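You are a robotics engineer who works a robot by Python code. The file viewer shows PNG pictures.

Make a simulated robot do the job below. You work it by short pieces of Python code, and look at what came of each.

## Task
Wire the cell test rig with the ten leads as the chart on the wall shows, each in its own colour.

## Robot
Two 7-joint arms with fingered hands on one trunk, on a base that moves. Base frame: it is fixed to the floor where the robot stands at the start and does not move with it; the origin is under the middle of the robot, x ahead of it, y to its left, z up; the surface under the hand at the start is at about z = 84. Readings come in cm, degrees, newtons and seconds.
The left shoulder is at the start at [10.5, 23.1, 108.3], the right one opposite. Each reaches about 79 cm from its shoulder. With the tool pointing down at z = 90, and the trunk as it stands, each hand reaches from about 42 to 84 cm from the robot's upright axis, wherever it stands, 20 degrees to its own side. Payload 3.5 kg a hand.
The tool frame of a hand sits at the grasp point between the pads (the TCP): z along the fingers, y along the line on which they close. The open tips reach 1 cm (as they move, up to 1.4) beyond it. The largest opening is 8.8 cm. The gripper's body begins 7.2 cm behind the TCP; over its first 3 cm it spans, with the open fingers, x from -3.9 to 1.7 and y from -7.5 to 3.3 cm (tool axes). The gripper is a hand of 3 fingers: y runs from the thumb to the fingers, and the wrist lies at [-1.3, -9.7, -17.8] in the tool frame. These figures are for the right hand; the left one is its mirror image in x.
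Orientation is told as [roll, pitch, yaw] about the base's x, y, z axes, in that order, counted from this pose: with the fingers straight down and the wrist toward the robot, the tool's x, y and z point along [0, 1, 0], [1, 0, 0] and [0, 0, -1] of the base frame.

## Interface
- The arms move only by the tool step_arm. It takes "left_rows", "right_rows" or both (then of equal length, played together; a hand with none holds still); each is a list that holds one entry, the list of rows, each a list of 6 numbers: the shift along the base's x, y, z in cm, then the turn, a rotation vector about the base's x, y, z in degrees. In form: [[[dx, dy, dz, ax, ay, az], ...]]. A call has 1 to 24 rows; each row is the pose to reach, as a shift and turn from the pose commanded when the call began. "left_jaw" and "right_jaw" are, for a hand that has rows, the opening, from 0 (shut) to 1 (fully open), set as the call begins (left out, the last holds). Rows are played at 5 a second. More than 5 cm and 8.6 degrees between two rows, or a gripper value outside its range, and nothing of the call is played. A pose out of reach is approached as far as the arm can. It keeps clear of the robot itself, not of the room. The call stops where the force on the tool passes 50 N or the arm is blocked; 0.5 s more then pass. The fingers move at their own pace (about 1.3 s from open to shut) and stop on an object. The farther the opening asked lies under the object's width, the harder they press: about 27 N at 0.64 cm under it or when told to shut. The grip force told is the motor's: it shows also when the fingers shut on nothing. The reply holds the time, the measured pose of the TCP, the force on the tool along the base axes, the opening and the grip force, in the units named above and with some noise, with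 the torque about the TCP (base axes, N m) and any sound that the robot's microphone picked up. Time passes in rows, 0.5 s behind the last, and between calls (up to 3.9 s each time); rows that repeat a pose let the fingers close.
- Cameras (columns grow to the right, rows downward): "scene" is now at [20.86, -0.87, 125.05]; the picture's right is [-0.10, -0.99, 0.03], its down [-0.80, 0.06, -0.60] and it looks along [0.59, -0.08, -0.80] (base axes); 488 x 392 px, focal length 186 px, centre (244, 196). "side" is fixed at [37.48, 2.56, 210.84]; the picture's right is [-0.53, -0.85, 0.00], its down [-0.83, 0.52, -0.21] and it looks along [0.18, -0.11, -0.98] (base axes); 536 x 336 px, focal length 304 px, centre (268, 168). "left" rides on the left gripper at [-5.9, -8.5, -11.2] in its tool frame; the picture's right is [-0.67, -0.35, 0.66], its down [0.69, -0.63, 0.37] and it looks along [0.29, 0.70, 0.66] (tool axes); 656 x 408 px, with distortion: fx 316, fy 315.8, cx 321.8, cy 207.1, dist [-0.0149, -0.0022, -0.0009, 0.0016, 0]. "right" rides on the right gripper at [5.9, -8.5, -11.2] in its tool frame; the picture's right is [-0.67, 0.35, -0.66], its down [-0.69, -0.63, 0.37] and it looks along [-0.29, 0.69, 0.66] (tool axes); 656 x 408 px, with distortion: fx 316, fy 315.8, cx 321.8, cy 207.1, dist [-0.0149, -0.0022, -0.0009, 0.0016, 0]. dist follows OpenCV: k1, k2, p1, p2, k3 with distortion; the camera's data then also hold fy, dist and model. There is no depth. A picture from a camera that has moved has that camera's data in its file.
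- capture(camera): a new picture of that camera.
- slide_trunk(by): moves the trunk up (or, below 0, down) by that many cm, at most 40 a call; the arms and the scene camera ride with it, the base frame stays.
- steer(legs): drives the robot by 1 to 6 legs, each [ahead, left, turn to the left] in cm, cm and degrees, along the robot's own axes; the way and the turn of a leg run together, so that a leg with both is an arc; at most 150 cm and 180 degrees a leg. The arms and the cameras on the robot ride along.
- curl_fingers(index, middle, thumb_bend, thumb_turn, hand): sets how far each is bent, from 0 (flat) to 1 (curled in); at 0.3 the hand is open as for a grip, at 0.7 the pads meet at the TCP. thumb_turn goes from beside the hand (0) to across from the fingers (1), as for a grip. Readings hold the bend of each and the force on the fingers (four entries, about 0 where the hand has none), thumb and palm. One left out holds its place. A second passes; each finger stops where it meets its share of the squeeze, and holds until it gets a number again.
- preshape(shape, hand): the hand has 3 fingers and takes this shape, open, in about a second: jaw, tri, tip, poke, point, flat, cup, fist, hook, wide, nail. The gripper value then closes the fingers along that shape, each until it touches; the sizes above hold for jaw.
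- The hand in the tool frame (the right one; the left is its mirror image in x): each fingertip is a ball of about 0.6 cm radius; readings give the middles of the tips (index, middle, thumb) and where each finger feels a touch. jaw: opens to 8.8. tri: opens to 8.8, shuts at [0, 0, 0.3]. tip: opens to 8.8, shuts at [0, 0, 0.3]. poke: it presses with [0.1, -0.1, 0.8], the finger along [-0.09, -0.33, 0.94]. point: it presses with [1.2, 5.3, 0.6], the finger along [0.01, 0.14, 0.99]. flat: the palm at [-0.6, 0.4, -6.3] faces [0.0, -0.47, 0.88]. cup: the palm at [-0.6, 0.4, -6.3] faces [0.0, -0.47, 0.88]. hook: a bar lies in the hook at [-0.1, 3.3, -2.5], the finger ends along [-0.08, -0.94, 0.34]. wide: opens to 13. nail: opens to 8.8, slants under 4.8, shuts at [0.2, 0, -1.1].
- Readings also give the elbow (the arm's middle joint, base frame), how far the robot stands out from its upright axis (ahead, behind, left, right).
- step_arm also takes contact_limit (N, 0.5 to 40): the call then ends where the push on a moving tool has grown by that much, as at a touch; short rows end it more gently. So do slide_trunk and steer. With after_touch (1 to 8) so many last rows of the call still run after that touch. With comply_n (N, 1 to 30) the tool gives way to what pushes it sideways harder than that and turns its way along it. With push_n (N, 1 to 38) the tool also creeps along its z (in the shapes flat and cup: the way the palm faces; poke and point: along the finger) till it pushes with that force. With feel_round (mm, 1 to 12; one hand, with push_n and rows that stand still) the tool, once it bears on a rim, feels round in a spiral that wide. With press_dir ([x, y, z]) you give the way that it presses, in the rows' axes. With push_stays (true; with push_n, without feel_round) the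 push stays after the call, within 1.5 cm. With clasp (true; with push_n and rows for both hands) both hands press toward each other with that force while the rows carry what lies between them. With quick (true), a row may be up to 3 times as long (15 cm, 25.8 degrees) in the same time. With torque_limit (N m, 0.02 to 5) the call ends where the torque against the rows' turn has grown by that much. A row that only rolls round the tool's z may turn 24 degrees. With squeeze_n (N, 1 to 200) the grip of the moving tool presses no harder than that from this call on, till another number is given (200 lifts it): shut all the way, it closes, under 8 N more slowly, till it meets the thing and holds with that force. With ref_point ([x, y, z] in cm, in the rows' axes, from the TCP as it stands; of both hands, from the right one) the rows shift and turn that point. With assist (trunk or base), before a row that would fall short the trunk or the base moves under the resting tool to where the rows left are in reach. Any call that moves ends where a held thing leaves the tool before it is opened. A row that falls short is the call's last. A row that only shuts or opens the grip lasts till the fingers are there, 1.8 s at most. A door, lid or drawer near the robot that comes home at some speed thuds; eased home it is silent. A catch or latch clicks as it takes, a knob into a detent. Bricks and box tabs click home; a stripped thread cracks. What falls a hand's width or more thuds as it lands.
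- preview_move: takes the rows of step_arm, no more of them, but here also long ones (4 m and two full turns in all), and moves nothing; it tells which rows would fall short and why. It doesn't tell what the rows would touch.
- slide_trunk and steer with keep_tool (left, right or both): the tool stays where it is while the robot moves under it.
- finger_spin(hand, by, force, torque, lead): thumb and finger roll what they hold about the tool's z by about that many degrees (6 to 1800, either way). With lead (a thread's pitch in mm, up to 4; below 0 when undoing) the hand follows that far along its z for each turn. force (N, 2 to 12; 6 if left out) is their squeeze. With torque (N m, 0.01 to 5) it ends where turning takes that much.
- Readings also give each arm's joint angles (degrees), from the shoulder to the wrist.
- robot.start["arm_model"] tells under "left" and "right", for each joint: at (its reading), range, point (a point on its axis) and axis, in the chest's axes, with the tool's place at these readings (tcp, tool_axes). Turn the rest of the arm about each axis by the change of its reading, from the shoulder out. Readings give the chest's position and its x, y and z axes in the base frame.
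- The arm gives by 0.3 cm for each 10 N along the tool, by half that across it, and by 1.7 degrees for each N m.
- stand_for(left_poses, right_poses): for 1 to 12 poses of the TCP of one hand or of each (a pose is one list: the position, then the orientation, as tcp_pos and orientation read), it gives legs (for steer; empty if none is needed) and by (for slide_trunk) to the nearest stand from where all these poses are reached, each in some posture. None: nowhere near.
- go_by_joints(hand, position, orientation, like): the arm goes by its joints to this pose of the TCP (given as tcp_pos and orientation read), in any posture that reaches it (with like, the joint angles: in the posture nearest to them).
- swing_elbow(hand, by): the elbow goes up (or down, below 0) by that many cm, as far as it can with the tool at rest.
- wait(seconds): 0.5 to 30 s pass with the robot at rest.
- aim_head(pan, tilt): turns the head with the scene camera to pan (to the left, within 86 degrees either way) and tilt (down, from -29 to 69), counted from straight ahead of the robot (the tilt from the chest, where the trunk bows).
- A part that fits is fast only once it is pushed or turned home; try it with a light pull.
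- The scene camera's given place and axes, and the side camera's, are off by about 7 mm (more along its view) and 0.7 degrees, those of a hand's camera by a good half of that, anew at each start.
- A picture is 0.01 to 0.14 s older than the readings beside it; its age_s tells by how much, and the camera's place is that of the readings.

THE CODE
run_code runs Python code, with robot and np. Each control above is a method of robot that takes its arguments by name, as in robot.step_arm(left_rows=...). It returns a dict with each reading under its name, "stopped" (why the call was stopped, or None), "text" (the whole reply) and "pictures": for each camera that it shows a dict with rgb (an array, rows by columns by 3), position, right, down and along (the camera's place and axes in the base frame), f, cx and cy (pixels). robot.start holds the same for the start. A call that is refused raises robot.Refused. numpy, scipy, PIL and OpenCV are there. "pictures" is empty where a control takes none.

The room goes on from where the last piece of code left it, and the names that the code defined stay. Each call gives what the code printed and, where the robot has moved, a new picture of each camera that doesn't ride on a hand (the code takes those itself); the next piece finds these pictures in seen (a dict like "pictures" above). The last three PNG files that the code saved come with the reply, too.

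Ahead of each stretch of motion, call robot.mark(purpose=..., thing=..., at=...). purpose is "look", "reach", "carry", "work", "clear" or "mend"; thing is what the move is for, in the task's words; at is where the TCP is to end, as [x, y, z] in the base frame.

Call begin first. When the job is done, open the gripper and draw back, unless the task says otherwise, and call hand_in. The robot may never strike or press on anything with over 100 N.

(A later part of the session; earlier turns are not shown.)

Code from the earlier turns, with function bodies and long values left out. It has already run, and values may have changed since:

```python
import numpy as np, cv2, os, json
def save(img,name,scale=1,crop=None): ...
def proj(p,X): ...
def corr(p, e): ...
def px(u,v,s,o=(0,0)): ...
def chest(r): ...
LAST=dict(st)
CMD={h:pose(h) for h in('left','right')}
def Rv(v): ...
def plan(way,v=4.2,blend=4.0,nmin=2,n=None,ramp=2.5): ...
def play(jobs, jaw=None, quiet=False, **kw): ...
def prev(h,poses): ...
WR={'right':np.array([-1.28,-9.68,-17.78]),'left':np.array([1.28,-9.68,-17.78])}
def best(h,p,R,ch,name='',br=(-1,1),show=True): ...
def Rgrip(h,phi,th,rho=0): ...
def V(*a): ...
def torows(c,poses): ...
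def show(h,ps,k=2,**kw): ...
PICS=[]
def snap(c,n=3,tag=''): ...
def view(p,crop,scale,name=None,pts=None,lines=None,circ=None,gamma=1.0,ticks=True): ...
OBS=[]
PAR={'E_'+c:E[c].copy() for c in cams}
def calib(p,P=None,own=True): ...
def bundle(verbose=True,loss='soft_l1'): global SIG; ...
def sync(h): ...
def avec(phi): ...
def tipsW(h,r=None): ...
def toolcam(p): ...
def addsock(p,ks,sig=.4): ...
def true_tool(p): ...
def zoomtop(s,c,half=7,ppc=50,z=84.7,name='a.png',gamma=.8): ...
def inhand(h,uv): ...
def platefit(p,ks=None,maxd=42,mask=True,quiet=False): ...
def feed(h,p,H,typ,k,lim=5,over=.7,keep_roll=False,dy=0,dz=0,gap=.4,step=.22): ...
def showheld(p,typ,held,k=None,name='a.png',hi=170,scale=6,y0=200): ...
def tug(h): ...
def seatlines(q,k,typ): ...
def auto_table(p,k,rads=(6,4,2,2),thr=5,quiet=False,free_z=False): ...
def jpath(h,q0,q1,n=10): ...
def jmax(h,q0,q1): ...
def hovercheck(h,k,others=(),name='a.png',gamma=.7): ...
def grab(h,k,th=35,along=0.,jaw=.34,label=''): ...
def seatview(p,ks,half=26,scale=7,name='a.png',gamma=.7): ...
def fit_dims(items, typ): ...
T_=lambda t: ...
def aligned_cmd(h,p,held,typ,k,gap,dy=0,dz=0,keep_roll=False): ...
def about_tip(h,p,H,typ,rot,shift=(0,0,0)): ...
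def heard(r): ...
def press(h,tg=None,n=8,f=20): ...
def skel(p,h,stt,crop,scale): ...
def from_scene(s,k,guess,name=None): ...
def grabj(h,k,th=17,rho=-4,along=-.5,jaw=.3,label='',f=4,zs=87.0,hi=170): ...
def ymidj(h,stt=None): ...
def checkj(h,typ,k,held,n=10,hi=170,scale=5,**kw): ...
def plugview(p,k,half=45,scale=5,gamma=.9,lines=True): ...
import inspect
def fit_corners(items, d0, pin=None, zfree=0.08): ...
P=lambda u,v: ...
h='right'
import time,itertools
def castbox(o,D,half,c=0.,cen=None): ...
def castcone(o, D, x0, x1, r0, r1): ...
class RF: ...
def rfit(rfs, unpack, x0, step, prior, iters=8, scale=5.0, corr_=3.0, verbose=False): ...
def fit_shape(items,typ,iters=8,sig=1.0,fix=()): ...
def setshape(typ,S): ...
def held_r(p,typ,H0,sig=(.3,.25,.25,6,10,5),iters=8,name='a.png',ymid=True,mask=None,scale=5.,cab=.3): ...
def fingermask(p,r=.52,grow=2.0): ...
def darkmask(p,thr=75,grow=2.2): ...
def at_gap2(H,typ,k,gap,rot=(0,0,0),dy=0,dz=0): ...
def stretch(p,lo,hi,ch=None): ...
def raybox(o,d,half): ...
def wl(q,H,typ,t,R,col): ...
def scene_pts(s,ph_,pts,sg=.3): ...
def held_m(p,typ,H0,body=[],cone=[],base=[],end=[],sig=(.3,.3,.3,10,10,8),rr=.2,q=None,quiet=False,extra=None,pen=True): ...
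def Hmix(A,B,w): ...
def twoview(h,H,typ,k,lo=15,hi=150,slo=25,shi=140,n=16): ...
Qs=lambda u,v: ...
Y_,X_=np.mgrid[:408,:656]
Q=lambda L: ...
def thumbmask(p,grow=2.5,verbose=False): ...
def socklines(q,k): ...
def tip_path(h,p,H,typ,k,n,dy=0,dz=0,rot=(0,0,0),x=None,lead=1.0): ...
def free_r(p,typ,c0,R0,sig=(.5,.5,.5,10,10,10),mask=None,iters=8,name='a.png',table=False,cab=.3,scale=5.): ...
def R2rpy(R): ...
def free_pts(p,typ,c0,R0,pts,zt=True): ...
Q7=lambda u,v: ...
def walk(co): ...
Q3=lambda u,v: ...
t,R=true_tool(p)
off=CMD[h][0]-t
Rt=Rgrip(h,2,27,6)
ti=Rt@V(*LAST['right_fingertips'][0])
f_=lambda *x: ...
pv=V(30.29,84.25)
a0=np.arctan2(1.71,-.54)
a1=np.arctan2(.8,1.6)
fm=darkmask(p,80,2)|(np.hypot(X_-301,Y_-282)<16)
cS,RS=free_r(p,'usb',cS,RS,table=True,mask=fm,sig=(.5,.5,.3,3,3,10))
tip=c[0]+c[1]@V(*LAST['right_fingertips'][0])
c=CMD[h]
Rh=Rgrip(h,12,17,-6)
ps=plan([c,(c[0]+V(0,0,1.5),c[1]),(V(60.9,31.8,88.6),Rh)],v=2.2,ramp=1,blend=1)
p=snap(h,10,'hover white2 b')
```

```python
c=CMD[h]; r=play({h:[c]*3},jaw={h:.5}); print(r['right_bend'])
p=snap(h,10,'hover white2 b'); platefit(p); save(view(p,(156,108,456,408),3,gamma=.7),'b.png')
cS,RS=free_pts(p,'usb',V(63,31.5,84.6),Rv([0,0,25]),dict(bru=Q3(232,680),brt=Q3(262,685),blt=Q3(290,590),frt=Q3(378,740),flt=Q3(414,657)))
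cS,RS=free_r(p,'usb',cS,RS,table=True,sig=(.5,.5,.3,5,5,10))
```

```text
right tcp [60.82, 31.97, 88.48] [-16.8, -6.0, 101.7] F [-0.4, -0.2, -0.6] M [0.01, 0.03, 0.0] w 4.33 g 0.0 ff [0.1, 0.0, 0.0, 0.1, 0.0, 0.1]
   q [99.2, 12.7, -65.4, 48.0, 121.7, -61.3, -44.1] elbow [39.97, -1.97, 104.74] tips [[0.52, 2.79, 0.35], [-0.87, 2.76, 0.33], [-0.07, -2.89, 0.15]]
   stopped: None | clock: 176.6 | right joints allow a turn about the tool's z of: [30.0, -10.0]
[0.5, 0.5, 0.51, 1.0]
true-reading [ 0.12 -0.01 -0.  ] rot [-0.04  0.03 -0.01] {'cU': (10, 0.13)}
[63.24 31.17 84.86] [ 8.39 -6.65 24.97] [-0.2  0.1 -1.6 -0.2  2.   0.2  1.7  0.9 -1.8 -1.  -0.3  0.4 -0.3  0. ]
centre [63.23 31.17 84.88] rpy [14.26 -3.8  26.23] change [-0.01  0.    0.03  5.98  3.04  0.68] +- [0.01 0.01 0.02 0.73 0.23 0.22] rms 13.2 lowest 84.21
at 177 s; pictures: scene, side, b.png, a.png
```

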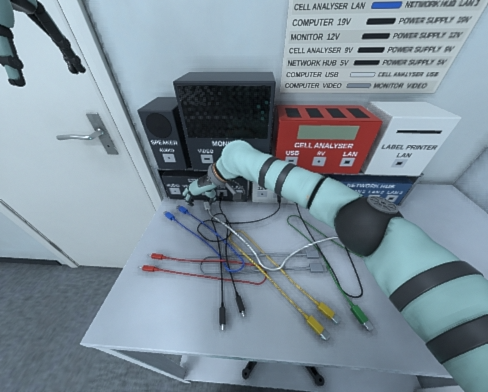

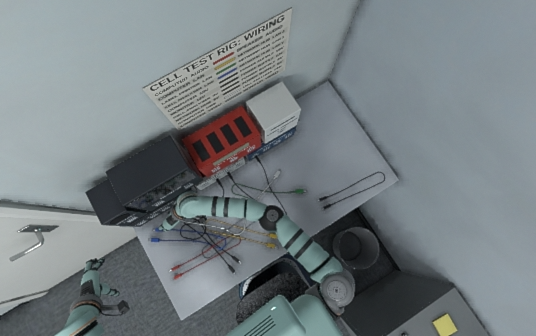

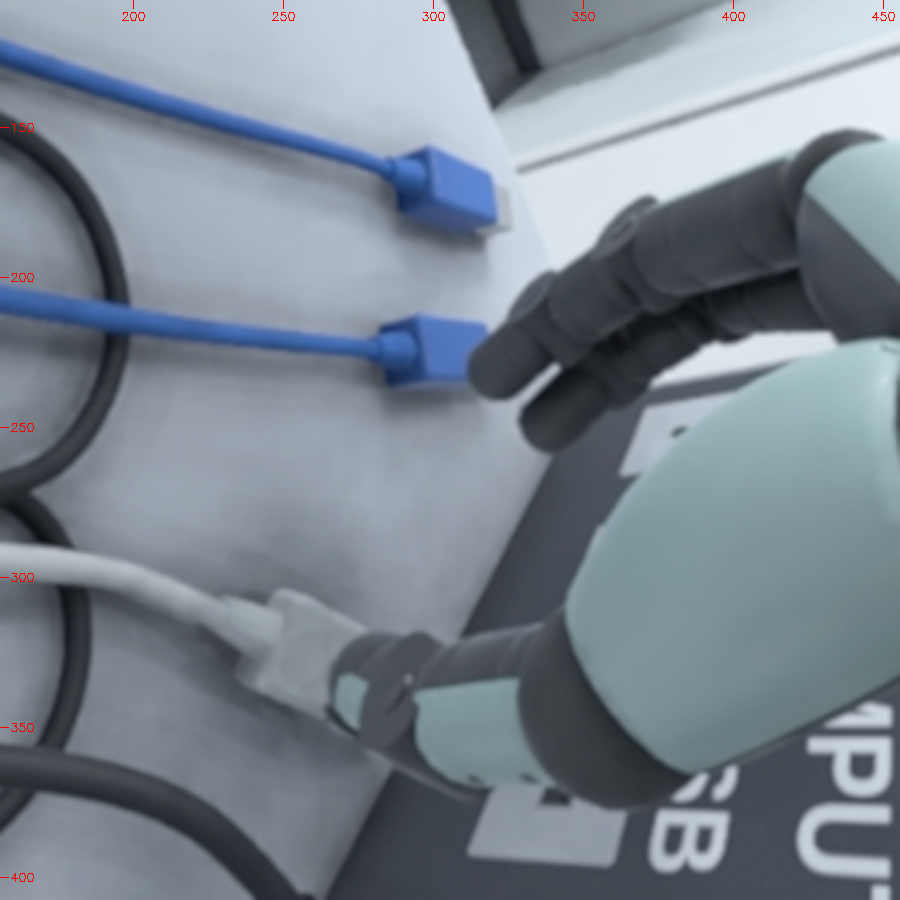

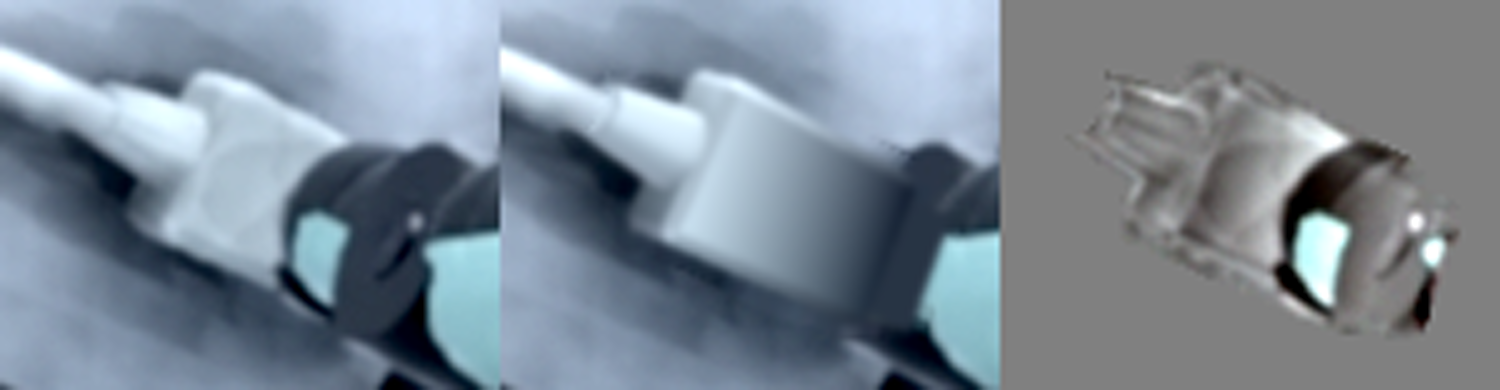

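```python
pb=[x for x in PICS if x['tag']=='hover white2 b'][0]
cS,RS=free_r(pb,'usb',cS,RS,table=True,sig=(.5,.5,.3,8,5,10),iters=10)
cS2,RS2=free_r(pb,'usb',V(63.2,31.1,84.65),Rv([0,0,24]),table=True,sig=(.5,.5,.3,8,5,10),iters=10,name='b.png')
```

```text
centre [63.29 31.23 84.9 ] rpy [17.26 -4.68 26.31] change [ 0.08  0.03  0.01  3.   -0.82  0.31] +- [0.02 0.   0.02 0.41 0.2  0.12] rms 4.9 lowest 84.17
centre [63.04 31.08 84.87] rpy [13.86  5.35 29.48] change [-0.16  0.05  0.22 13.58  5.98  4.8 ] +- [0.02 0.01 0.01 0.63 0.15 0.12] rms 4.8 lowest 84.16
at 177 s; pictures: a.png, b.png
```

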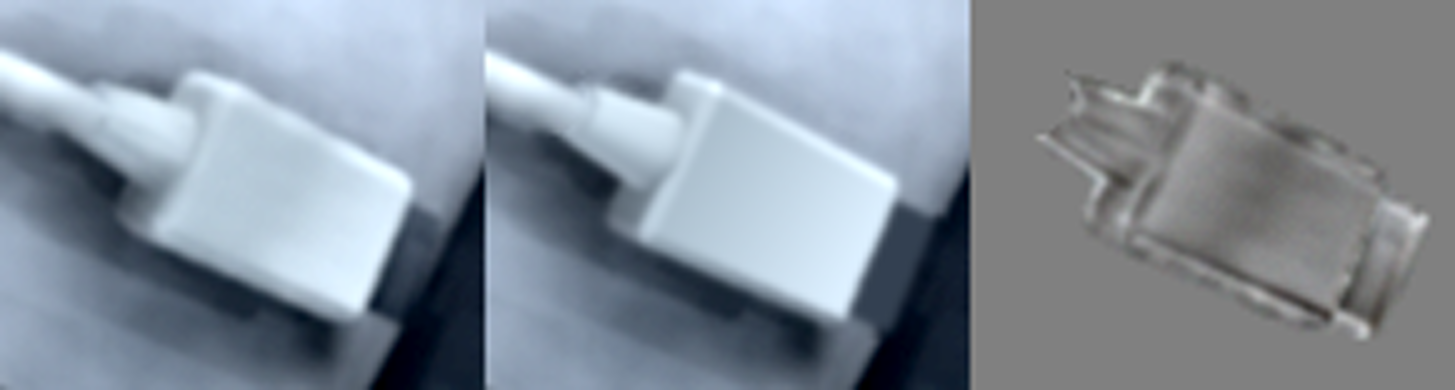

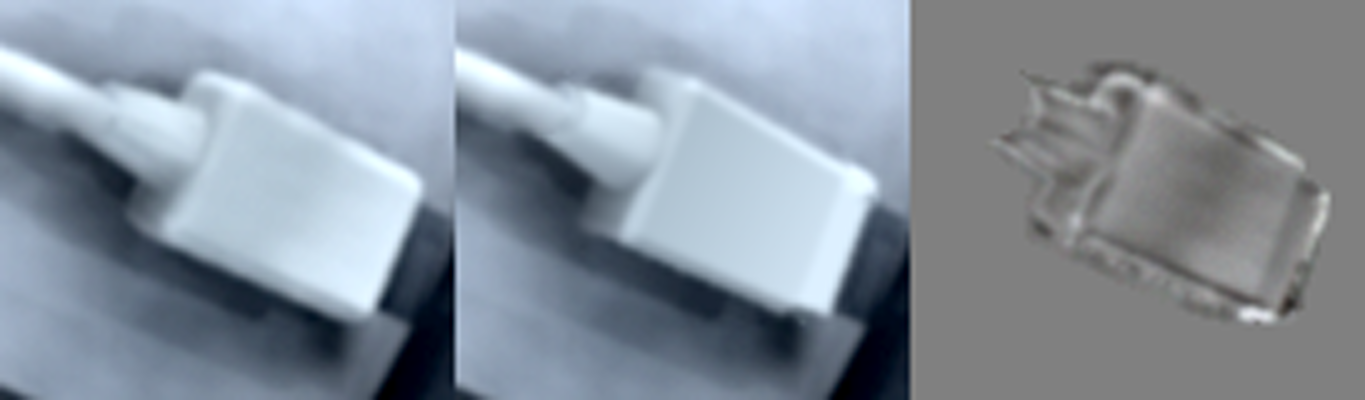

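```python
s=snap('scene',30,'thumb'); platefit(s,maxd=75,mask=False,quiet=True); qs=calib(s); t,R=true_tool(p)
def toolgrid(q,t,R,x=0.,ys=range(-6,7),zs=range(-10,2)):
    L=[]
    for y in ys: u=proj(q,[t+R@V(x,y,zs[0]),t+R@V(x,y,zs[-1])]); L.append((u[0],u[1],(255,0,0) if y%5==0 else (0,160,0)))
    for z in zs: u=proj(q,[t+R@V(x,ys[0],z),t+R@V(x,ys[-1],z)]); L.append((u[0],u[1],(255,0,0) if z%5==0 else (0,160,0)))
    return L
cr=(180,165,245,215)
save(np.vstack([view(stretch(s,15,230),cr,14,lines=toolgrid(qs,t,R)),view(stretch(s,15,230),cr,14)]),'a.png')
view(p,(240,140,560,408),4,'b.png',lines=toolgrid(calib(p),t,R),gamma=.7)
```

```text
at 177 s; pictures: a.png, b.png
```

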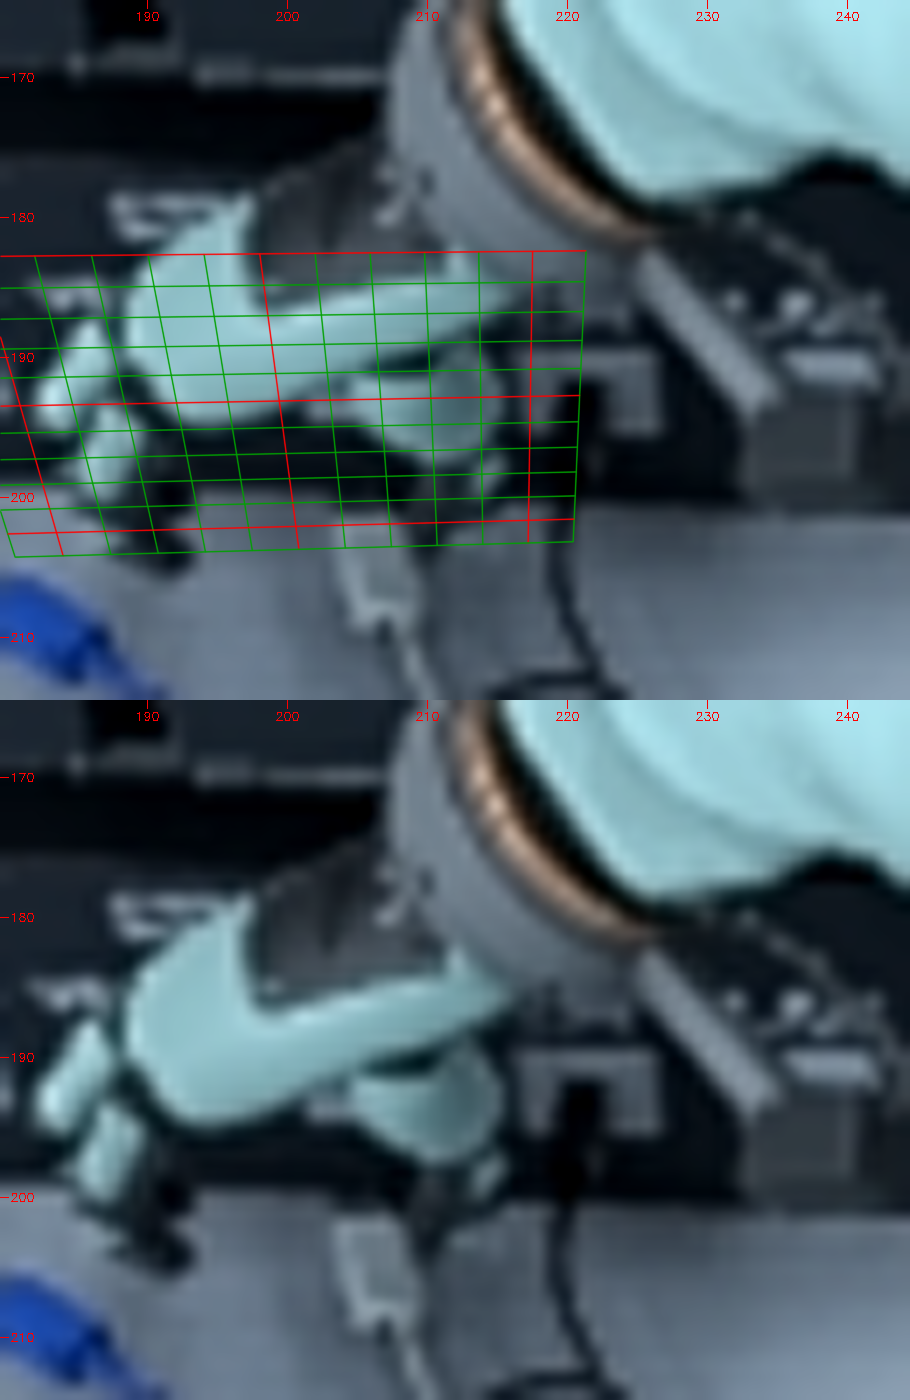

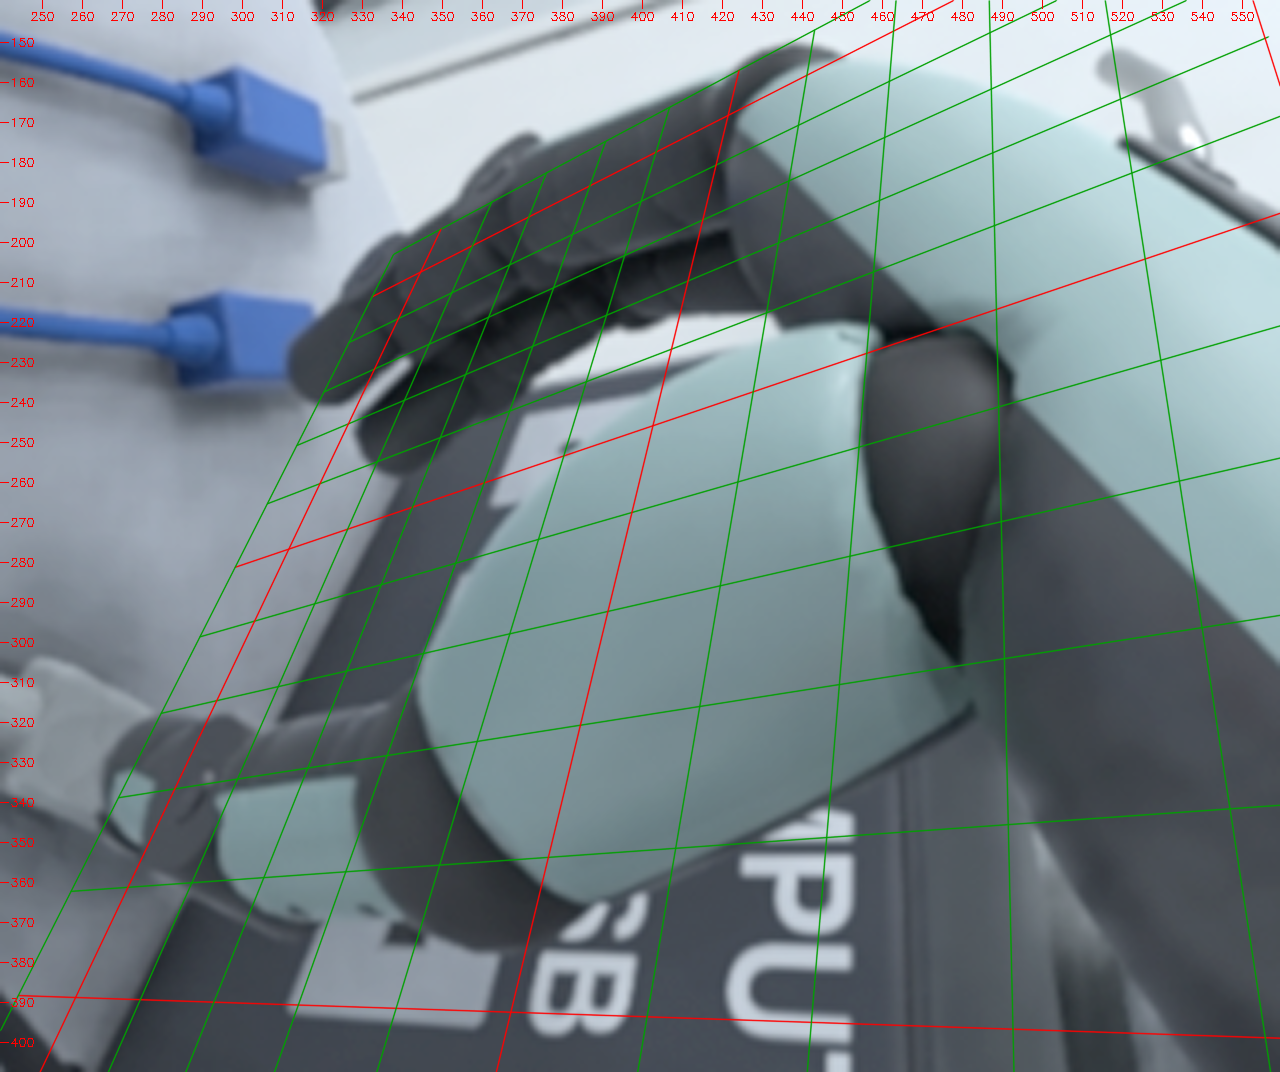

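```python
t,R=true_tool(p); off=CMD[h][0]-t; print(off)
TH=V(0,-2.05,.22); a_=RS[:,0]*[1,1,0]; a_/=np.linalg.norm(a_); l_=np.cross([0,0,1],a_)
th0=V(cS[0],cS[1],84.88)-.55*a_-1.67*l_; th1=th0+2.75*l_
R1=Rgrip(h,10,23,-5); R2=Rgrip(h,17,23,-16); f_=lambda x,R:(x-R@TH+off,R)
robot.mark(purpose='mend',thing='pick the fallen white plug up again',at=f_(th1,R2)[0].round(1).tolist())
ps=plan([CMD[h],f_(th0+V(0,0,1.8),R1),f_(th0,R1),f_(th0+.9*l_,Rgrip(h,11,23,-7)),f_(th1,R2)],v=1.0,blend=.4,ramp=1)
print(len(ps),[ (a+b@WR[h]).round(1).tolist() for a,b in ps[3::3]]); prev(h,ps)
r=play({h:ps},jaw={h:.3},contact_limit=4); print(tipsW(h))
p=snap(h,12,'around white2'); platefit(p); save(view(p,(206,188,406,388),4,gamma=.7),'a.png')
```

```text
[-0.04 -0.16  0.12]
13 [[59.3, 19.4, 103.0], [59.2, 19.5, 100.9], [59.7, 18.9, 100.1], [60.2, 18.6, 99.3]]
every row is in reach
right fingertips at the last pose, as now bent (base frame): [[60.5, 36.3, 86.1], [61.8, 36.5, 86.6], [62.5, 31.1, 84.8]]
right tcp [61.69, 33.7, 85.83] [-23.0, -16.1, 107.0] F [0.1, 0.4, 0.0] M [-0.05, 0.02, -0.03] w 2.65 g 0.0 ff [0.0, 0.0, 0.0, 0.1, 0.0, 0.1]
   q [90.8, 8.8, -56.0, 43.3, 122.5, -55.8, -64.4] elbow [38.97, -0.95, 100.03] tips [[0.52, 1.88, 0.28], [-0.89, 1.95, 0.26], [-0.01, -2.06, 0.29]]
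   stopped: None | clock: 180.4 | right joints allow a turn about the tool's z of: [20.0, -10.0]
[[60.77 35.44 85.91]
 [62.03 35.73 86.47]
 [62.36 31.91 85.01]]
true-reading [-0.02 -0.11 -0.04] rot [ 0.03  0.07 -0.11] {'spk': (5, 0.08), 'cU': (10, 0.41)}
at 180 s; pictures: scene, side, a.png
```

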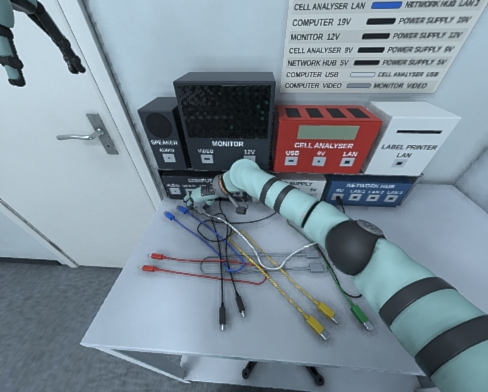

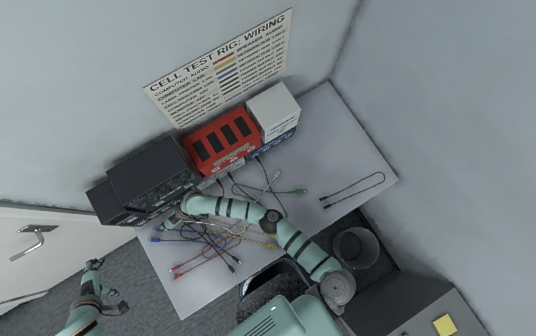

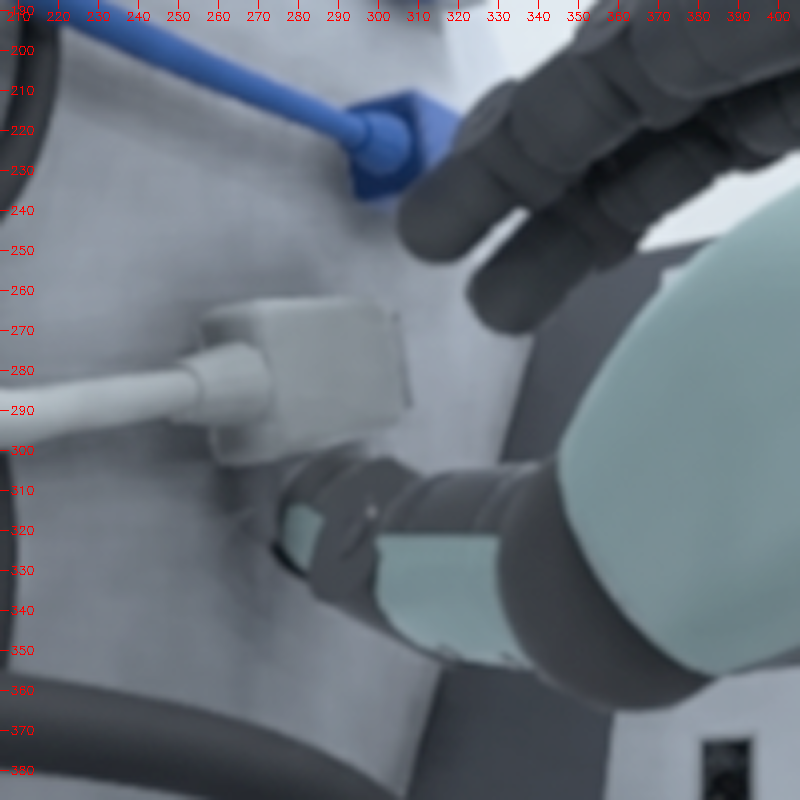

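```python
Q4=lambda u,v:px(u,v,4,(206,188))
cS,RS=free_pts(p,'usb',V(62,33,84.8),Rv([0,0,55])@Rv([15,0,0]),dict(bru=Q4(213,462),brt=Q4(268,464),blt=Q4(255,297),blu=Q4(197,312),frt=Q4(395,422),flt=Q4(380,298)))
cS,RS=free_r(p,'usb',cS,RS,table=True,sig=(.5,.5,.3,8,5,10),mask=thumbmask(p),iters=9)
s=snap('scene',10); zoomtop(s,(58,30),9,45,name='b.png')
```

```text
[61.2  32.88 84.68] [ 3.17 -2.62 61.11] [-1.2  0.8  1.1 -1.7  0.4  1.4 -0.4 -0.5  0.1  0.7  0.2 -0.8 -0.3 -0.6 -0.1  0.3]
centre [61.29 33.01 84.65] rpy [ 2.12 -2.7  60.5 ] change [ 0.16 -0.03 -0.04 -1.07 -0.11 -0.6 ] +- [0.02 0.   0.01 0.5  0.16 0.17] rms 3.6 lowest 84.16
at 180 s; pictures: a.png, b.png
```

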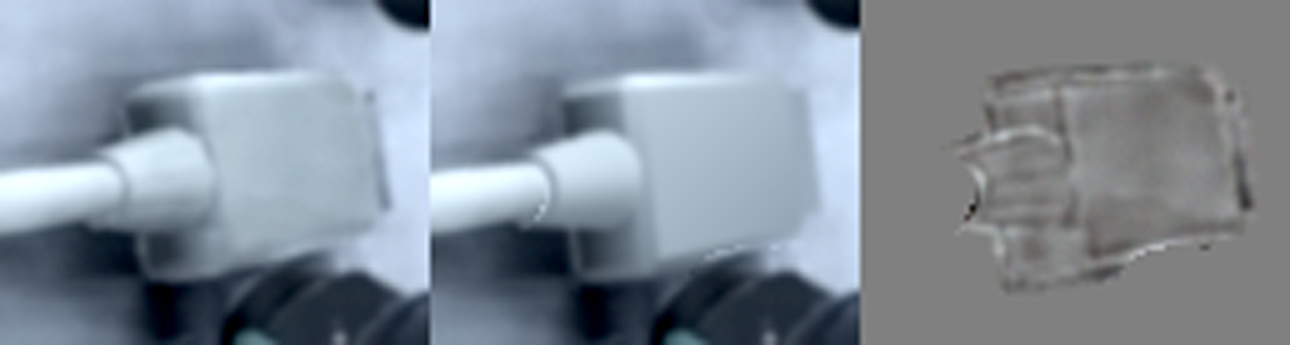

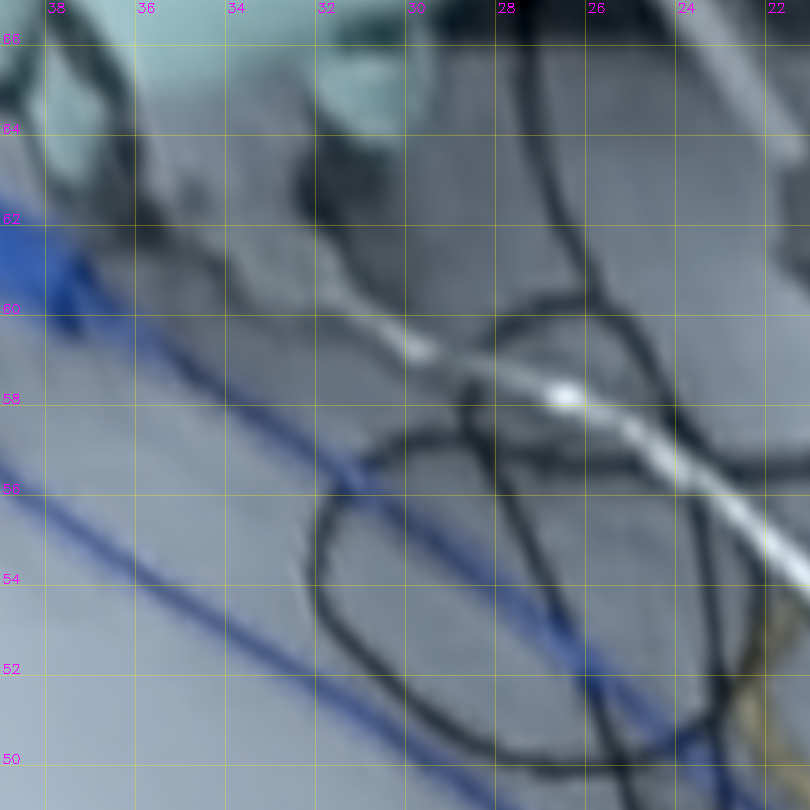

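```python
PAR['pl_white2']=V(61.27,33.0,60.5); ch=chest(LAST)
Rl=Rgrip('left',60.5,17,-6); gl=V(61.0,32.5,85.1)
best('left',gl,Rl,ch,'white2'); best('left',V(64.3,31.7,88.4),Rgrip('left',0,18,-6),ch,'cU')
print([(o[0],PICS[o[0]]['cam'],o[1],o[2],o[3],np.round(o[4],1),o[5]) for o in OBS if o[1] not in('sock','plug')])
print([(o[0],o[2]) for o in OBS if PICS[o[0]]['cam']=='left'])
print(PAR['E_left'],SIG['E_left'],PAR['E_right'],SIG['E_right']); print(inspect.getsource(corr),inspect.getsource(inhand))
sync('left')
psl=plan([CMD['left'],(V(52,40,108),Rgrip('left',75,9,-3)),(gl+V(-.5,.3,8),Rl),(gl+V(0,0,4),Rl)],v=3.5); show('left',psl,2)
pl0,pr0=PICS[11],PICS[12]
save(np.vstack([pl0['rgb'][:,::-1],pr0['rgb']]),'a.png'); print(pl0['state']['left_fingertips'],pr0['state']['right_fingertips'])
```

```text
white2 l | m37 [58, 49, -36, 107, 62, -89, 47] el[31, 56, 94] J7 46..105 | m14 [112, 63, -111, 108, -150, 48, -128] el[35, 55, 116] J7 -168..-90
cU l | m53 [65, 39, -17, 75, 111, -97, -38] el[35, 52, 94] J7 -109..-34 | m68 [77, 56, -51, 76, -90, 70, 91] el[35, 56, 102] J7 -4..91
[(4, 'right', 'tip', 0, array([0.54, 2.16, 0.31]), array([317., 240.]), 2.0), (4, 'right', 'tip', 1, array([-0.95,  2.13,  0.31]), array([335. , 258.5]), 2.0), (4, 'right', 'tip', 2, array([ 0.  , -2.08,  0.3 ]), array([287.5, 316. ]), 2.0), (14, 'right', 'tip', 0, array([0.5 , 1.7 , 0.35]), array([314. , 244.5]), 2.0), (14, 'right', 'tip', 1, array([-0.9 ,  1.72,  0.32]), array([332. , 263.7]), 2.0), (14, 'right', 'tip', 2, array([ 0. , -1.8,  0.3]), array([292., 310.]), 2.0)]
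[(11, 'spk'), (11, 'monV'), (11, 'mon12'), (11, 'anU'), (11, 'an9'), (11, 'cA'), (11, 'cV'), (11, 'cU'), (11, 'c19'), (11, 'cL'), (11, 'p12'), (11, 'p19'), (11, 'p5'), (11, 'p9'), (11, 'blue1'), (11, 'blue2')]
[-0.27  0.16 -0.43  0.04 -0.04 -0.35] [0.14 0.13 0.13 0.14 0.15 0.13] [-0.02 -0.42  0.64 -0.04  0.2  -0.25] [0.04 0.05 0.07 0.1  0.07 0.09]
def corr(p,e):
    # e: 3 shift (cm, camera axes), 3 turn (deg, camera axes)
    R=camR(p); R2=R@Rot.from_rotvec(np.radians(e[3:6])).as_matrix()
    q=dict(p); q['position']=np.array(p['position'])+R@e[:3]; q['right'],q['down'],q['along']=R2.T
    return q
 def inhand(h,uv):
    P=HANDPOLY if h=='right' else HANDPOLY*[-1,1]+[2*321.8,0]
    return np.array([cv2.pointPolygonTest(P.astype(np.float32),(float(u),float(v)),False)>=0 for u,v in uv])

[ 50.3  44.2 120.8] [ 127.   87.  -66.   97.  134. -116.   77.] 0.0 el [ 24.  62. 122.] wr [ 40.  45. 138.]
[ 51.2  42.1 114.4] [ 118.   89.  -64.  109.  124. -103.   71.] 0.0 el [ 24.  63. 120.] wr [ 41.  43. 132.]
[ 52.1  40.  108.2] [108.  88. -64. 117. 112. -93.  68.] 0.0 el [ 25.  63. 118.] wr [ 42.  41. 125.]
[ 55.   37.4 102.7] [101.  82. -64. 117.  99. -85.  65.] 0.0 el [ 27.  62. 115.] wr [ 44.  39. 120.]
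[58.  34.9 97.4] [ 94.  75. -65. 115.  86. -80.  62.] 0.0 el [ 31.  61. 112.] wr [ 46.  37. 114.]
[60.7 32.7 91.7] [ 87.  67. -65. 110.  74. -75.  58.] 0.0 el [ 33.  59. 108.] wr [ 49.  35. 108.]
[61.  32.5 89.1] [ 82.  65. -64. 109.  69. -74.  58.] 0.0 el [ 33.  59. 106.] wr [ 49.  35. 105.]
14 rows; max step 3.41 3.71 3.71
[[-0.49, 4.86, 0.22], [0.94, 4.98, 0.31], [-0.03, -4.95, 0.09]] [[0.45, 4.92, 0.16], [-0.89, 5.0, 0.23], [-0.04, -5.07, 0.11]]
at 180 s; pictures: a.png
```

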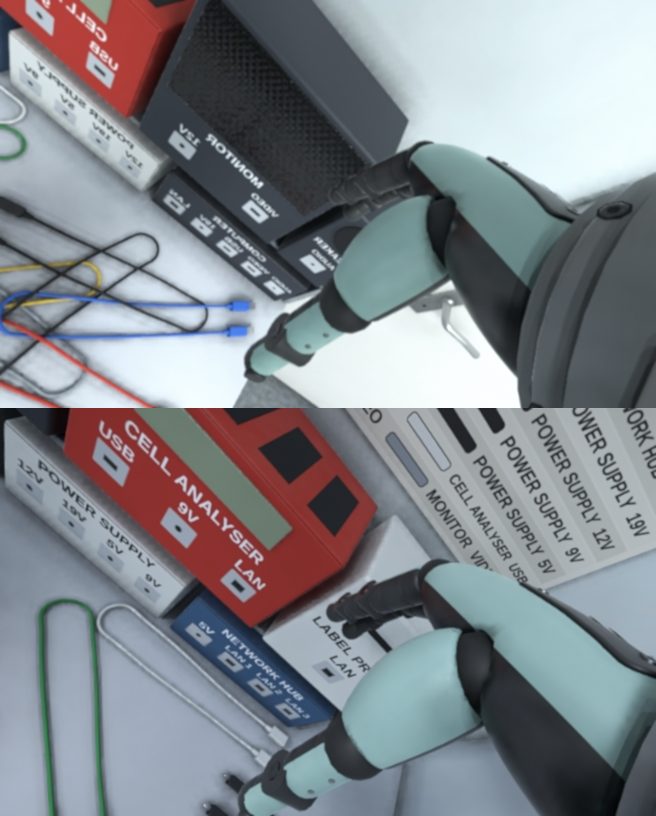

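```python
sd=snap('side',10); PAR['pl_white1']=V(56.4,-15.4,-61); auto_table(sd,'white1',rads=(2.5,2,1.5),thr=4)
x,y,phi=PAR['pl_white1']; Rr=Rgrip('right',phi,17,-6); gr=V(x,y,89.6)-.6*avec(phi); c=CMD['right']
psr=plan([c,(c[0]+V(-.3,0,5),c[1]),(V(55,20,97),Rgrip('right',-5,18,-8)),(V(54,-6,97),Rgrip('right',-48,17,-6)),(gr,Rr)],v=4,n=22)
psl=plan([CMD['left'],(V(52,41,108),Rgrip('left',75,9,-3)),(gl+V(-.5,.3,8),Rl),(gl+V(0,0,4.3),Rl)],v=3.5,n=19); psl=[CMD['left']]*3+psl
def handpts(h,p_,R): 
    m=1 if h=='right' else -1
    return np.array([p_+R@V(m*a,b,c) for a,b,c in[(0,0,0),(0,3,-5),(0,-4,-5),(-1,-3,-10),(-1.3,-9.7,-17.8),(5.9,-8.5,-11.2)]])
print('gap',[round(min(np.linalg.norm(handpts('left',*a)[:,None]-handpts('right',*b)[None],axis=2).ravel())) for a,b in zip(psl,psr)])
show('right',psr,4); print(robot.preview_move(left_rows=[torows(CMD['left'],psl)],right_rows=[torows(CMD['right'],psr)])['text'])
robot.mark(purpose='reach',thing='white USB lead: near plug with the left hand, far plug with the right',at=(gl+V(0,0,4.3)).round(1).tolist())
r=play({'left':psl,'right':psr},jaw={'left':.3,'right':.33})
pl=snap('left',12,'hover white2 L'); save(view(pl,(0,0,656,408),2,gamma=.8),'a.png')
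```

```text
white1 [ 55.74 -14.99 -65.75] change [-0.66  0.41 -4.75] n 75 med 0.53
gap [35, 33, 31, 30, 28, 26, 25, 24, 24, 26, 27, 28, 30, 31, 33, 34, 36, 37, 38, 39, 40, 40]
[61.5 33.6 88.2] [ 87.   4. -36.  43. 105. -68. -57.] 0.0 el [38.  0. 99.] wr [ 60.  19. 102.]
[57.6 25.5 94.5] [ 82.  23. -40.  82.  95. -75. -14.] 0.0 el [ 39. -10.  98.] wr [ 54.  12. 109.]
[54.8 14.7 97. ] [ 82.  45. -44. 106.  93. -79.  15.] 0.0 el [ 38. -21. 102.] wr [ 48.   4. 113.]
[54.3  2.9 97. ] [ 79.  66. -46. 119.  90. -75.  32.] 0.0 el [ 32. -30. 106.] wr [ 45.  -5. 113.]
[54.4 -8.3 95. ] [ 72.  83. -47. 123.  84. -71.  43.] 0.0 el [ 26. -35. 109.] wr [ 43. -12. 111.]
[ 55.5 -14.4  89.6] [ 63.  85. -48. 121.  71. -68.  53.] 0.0 el [ 23. -36. 107.] wr [ 43. -16. 106.]
22 rows; max step 3.01 5.08 5.07
every row is in reach
left fingertips at the last pose, as now bent (base frame): [[64.9, 29.6, 89.8], [65.6, 30.8, 90.1], [56.5, 34.9, 89.0]]
right fingertips at the last pose, as now bent (base frame): [[57.1, -13.2, 89.4], [57.6, -14.4, 89.8], [53.8, -15.2, 89.1]]
left tcp [60.81, 32.32, 89.5] [17.1, -6.0, -29.3] F [0.1, -0.1, -0.6] M [0.02, 0.01, 0.03] w 2.71 g 0.1 ff [0.0, 0.1, 0.0, 0.1, 0.1, 0.0]
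   q [75.2, 61.7, -53.0, 110.1, 70.1, -81.8, 56.6] elbow [32.63, 58.5, 103.09] tips [[-0.52, 1.9, 0.23], [0.93, 1.91, 0.36], [-0.03, -2.07, 0.14]]
right tcp [55.51, -14.39, 89.58] [-17.0, -6.2, 24.5] F [0.7, 1.3, 0.2] M [0.01, 0.0, -0.03] w 2.81 g 0.1 ff [0.0, 0.0, 0.0, 0.0, 0.0, 0.0]
   q [94.0, 91.4, -86.2, 123.0, 65.5, -55.3, 59.9] elbow [23.33, -35.12, 113.73] tips [[0.47, 1.99, 0.27], [-0.96, 1.95, 0.37], [0.01, -2.06, 0.27]]
   stopped: None | clock: 185.9 | left joints allow a turn about the tool's z of: [150.0, -70.0] | right joints allow a turn about the tool's z of: [70.0, -270.0]
at 186 s; pictures: scene, side, a.png
```

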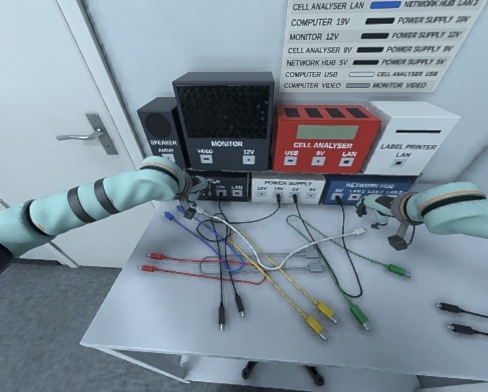

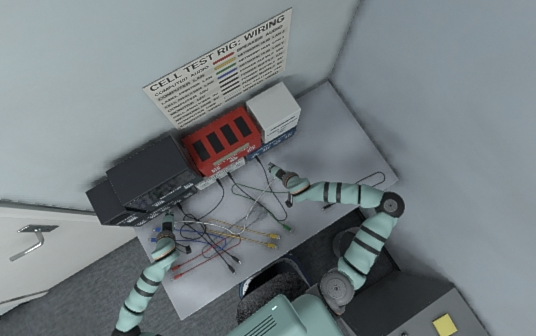

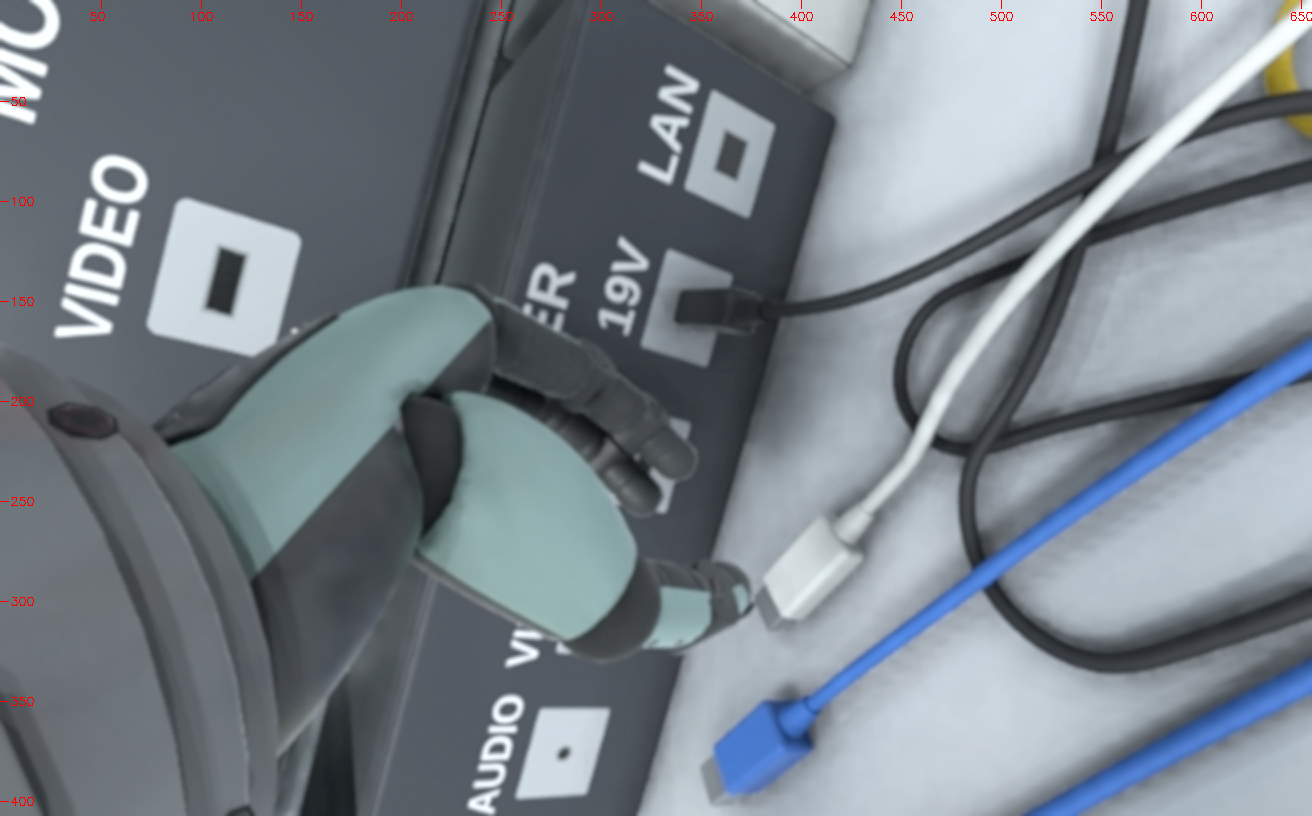

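```python
print(addsock(pl,['cL','monV','cA']))
pr=snap('right',12,'hover white1')
def tipview(p,crop,scale=7):
    h_=p['cam']; q=toolcam(p); tp=np.array(p['state'][h_+'_fingertips']); uv=proj(q,tp); print(h_,uv)
    return view(stretch(p,20,200),crop,scale,circ=[(u,316*.55/np.linalg.norm(t_-q['position'])) for u,t_ in zip(uv,tp)])
save(np.hstack([tipview(pl,(295,205,390,325)),tipview(pr,(265,215,360,335))]),'a.png')
```

```text
cL [ 0.01 -0.46] ; monV [ 0.1 -0.4] ; cA [ 0.11 -0.42] ; 
[array([365.18,  77.49]), array([112.34, 140.45]), array([281.5 , 376.29])]
left [[331.9  228.97]
 [315.22 247.18]
 [355.87 296.06]]
right [[316.67 241.01]
 [333.8  260.39]
 [289.   316.73]]
at 186 s; pictures: a.png
```

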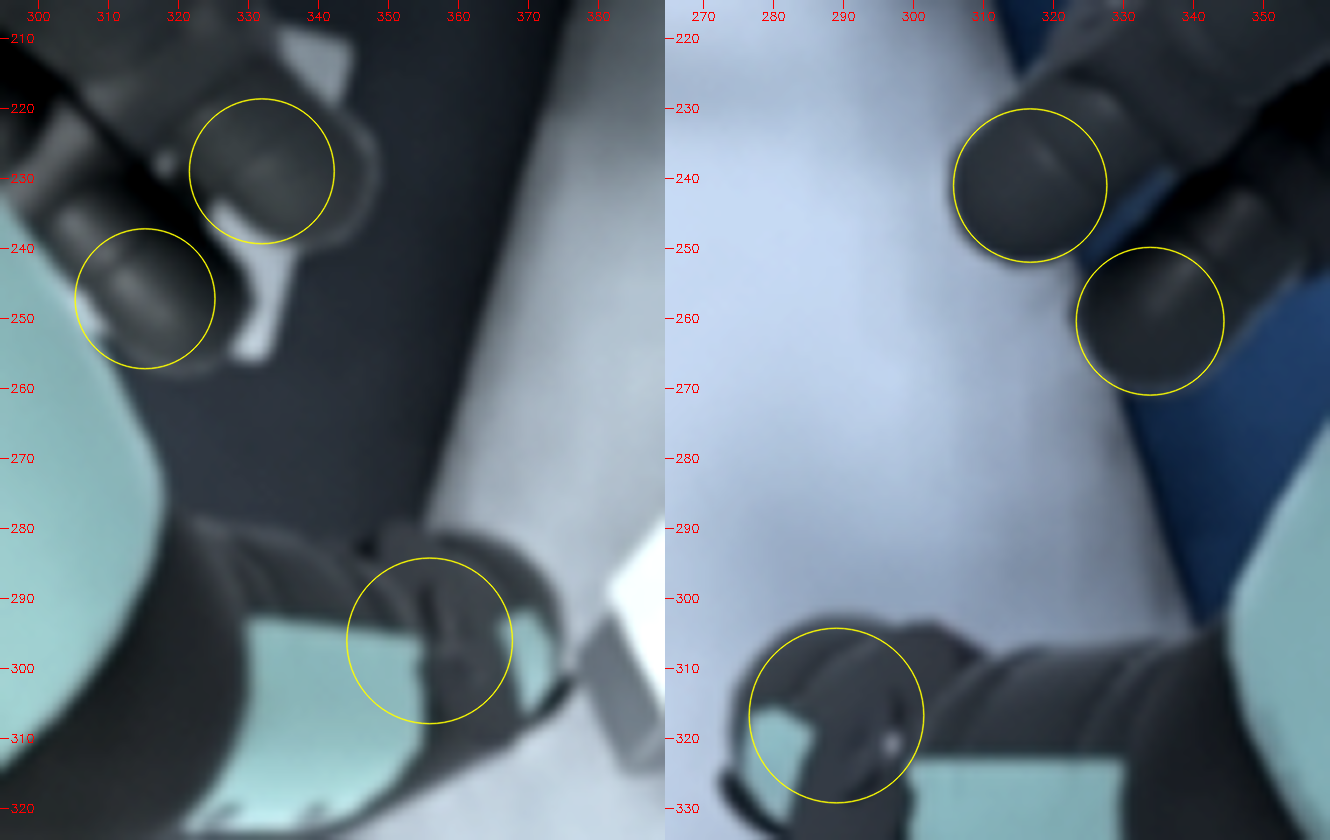

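```python
for i,(tp_,uv) in enumerate([((-.5,1.92,.3),(338,229.5)),((.93,1.92,.33),(320.8,247.8)),((0,-2.06,.22),(360.5,294))]): OBS.append((pl['id'],'tip',i,V(*tp_),V(*uv),1.2))
keep={k:PAR[k].copy() for k in PAR if k[:3] in('pl_','dim') or k[:2]=='d_'}
for k in list(PAR):
    if k[:2]=='d_' and int(k[2:]) not in {o[0] for o in OBS}: del PAR[k]
t0=time.time(); bundle(); print(time.time()-t0)
ids_={'d_%d'%o[0] for o in OBS}
for k,v in keep.items():
    if k not in ids_: PAR[k]=v
platefit(pl)
cS,RS=free_r(pl,'usb',V(61.27,33,84.6),Rv([0,0,60.5]),table=True,sig=(.5,.5,.3,3,3,10),iters=8)
```

```text
4 right hover C2 b rms/sig 0.62 [ 0.07  0.04  0.   -0.03  0.06 -0.01]
5 scene chart2 rms/sig 0.43 [ 0.01 -0.04  0.02  0.05  0.01  0.03]
7 scene work pose rms/sig 0.29 [-0.01  0.01 -0.01 -0.02 -0.02  0.  ]
10 scene start rms/sig 29.18 [-0.01  0.02 -0.02 -0.04  0.01 -0.03]
11 left start rms/sig 0.48 [ 0.05  0.03  0.01 -0.01  0.05  0.01]
12 right start rms/sig 17.30 [ 0.02  0.02  0.   -0.   -0.01 -0.01]
13 side start rms/sig 35.09 [ 0.    0.    0.   -0.01  0.   -0.02]
14 right at C2 rms/sig 0.87 [-0.03 -0.02 -0.    0.02 -0.    0.  ]
19 right pre p5 rms/sig 0.32 [ 0.08  0.    0.02 -0.04  0.07  0.04]
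21 right near p5 rms/sig 0.36 [-0.05 -0.05  0.01  0.   -0.07 -0.05]
22 right in p5 rms/sig 0.24 [-0.07  0.03 -0.02 -0.02 -0.01  0.05]
24 right in p5 c rms/sig 0.20 [-0.09 -0.05  0.03  0.02 -0.03  0.03]
28 right after p5 rms/sig 0.22 [ 0.05  0.01  0.01 -0.    0.04 -0.  ]
29 scene base15 rms/sig 0.18 [ 0.    0.01  0.01 -0.01  0.   -0.01]
30 right hover C1 rms/sig 0.61 [-0.04 -0.08 -0.    0.07 -0.06 -0.06]
63 right hover white2 rms/sig 0.26 [ 0.04 -0.02 -0.01  0.01  0.02  0.01]
96 left hover white2 L rms/sig 0.74 [-0.07 -0.   -0.   -0.01 -0.05 -0.03]
E_scene [-0.01  0.55 -1.25 -0.66  0.17 -0.05] +- [0.1  0.1  0.08 0.11 0.09 0.07]
E_left [-0.53  0.15 -0.58 -0.04 -0.08 -0.29] +- [0.05 0.06 0.08 0.13 0.13 0.09]
E_right [-0.01 -0.47  0.64 -0.07  0.13 -0.16] +- [0.04 0.04 0.06 0.09 0.07 0.07]
E_side [ 0.18  0.07  0.27 -0.16  0.24 -0.47] +- [0.47 0.46 0.48 0.23 0.22 0.26]
rack [ 66.23  -0.   100.52  88.04] +- [0.05 0.16 0.05 0.05]
zt [84.22] +- [0.05]
dim_dc [2.74 0.98 1.05] +- [0.03 0.02 0.02]
plate [3.2  2.59] +- [0.05 0.03]
{'spk': 40.69, 'monV': 29.67, 'mon12': 17.7, 'anU': 6.23, 'an9': -1.28, 'anL': -8.77, 'prL': -22.25, 'cA': 42.22, 'cV': 36.95, 'cU': 31.82, 'c19': 26.62, 'cL': 21.42, 'p12': 13.53, 'p19': 8.32, 'p5': 3.12, 'p9': -2.06, 'h5': -10.05, 'h1': -15.43, 'h2': -20.83, 'h3': -26.21}
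{'dx_mo': 0.01, 'dx_ps': 0.01, 'dx_sp': 0.0, 'dx_an': 0.02, 'dx_comp': 0.0, 'dx_pr': 0.0, 'dx_hub': -0.04}
10.881503820419312
true-reading [0.05 0.04 0.06] rot [ 0.02 -0.06 -0.03] {'monV': (17, 0.22), 'cA': (16, 0.24), 'cU': (4, 0.5), 'c19': (19, 0.44), 'cL': (20, 0.48)}
centre [61.19 33.15 84.66] rpy [ 1.03 -2.11 59.98] change [ 0.09  0.14  0.06  1.02 -2.11 -0.5 ] +- [0.01 0.01 0.01 0.36 0.17 0.15] rms 6.8 lowest 84.2
at 186 s; pictures: a.png
```

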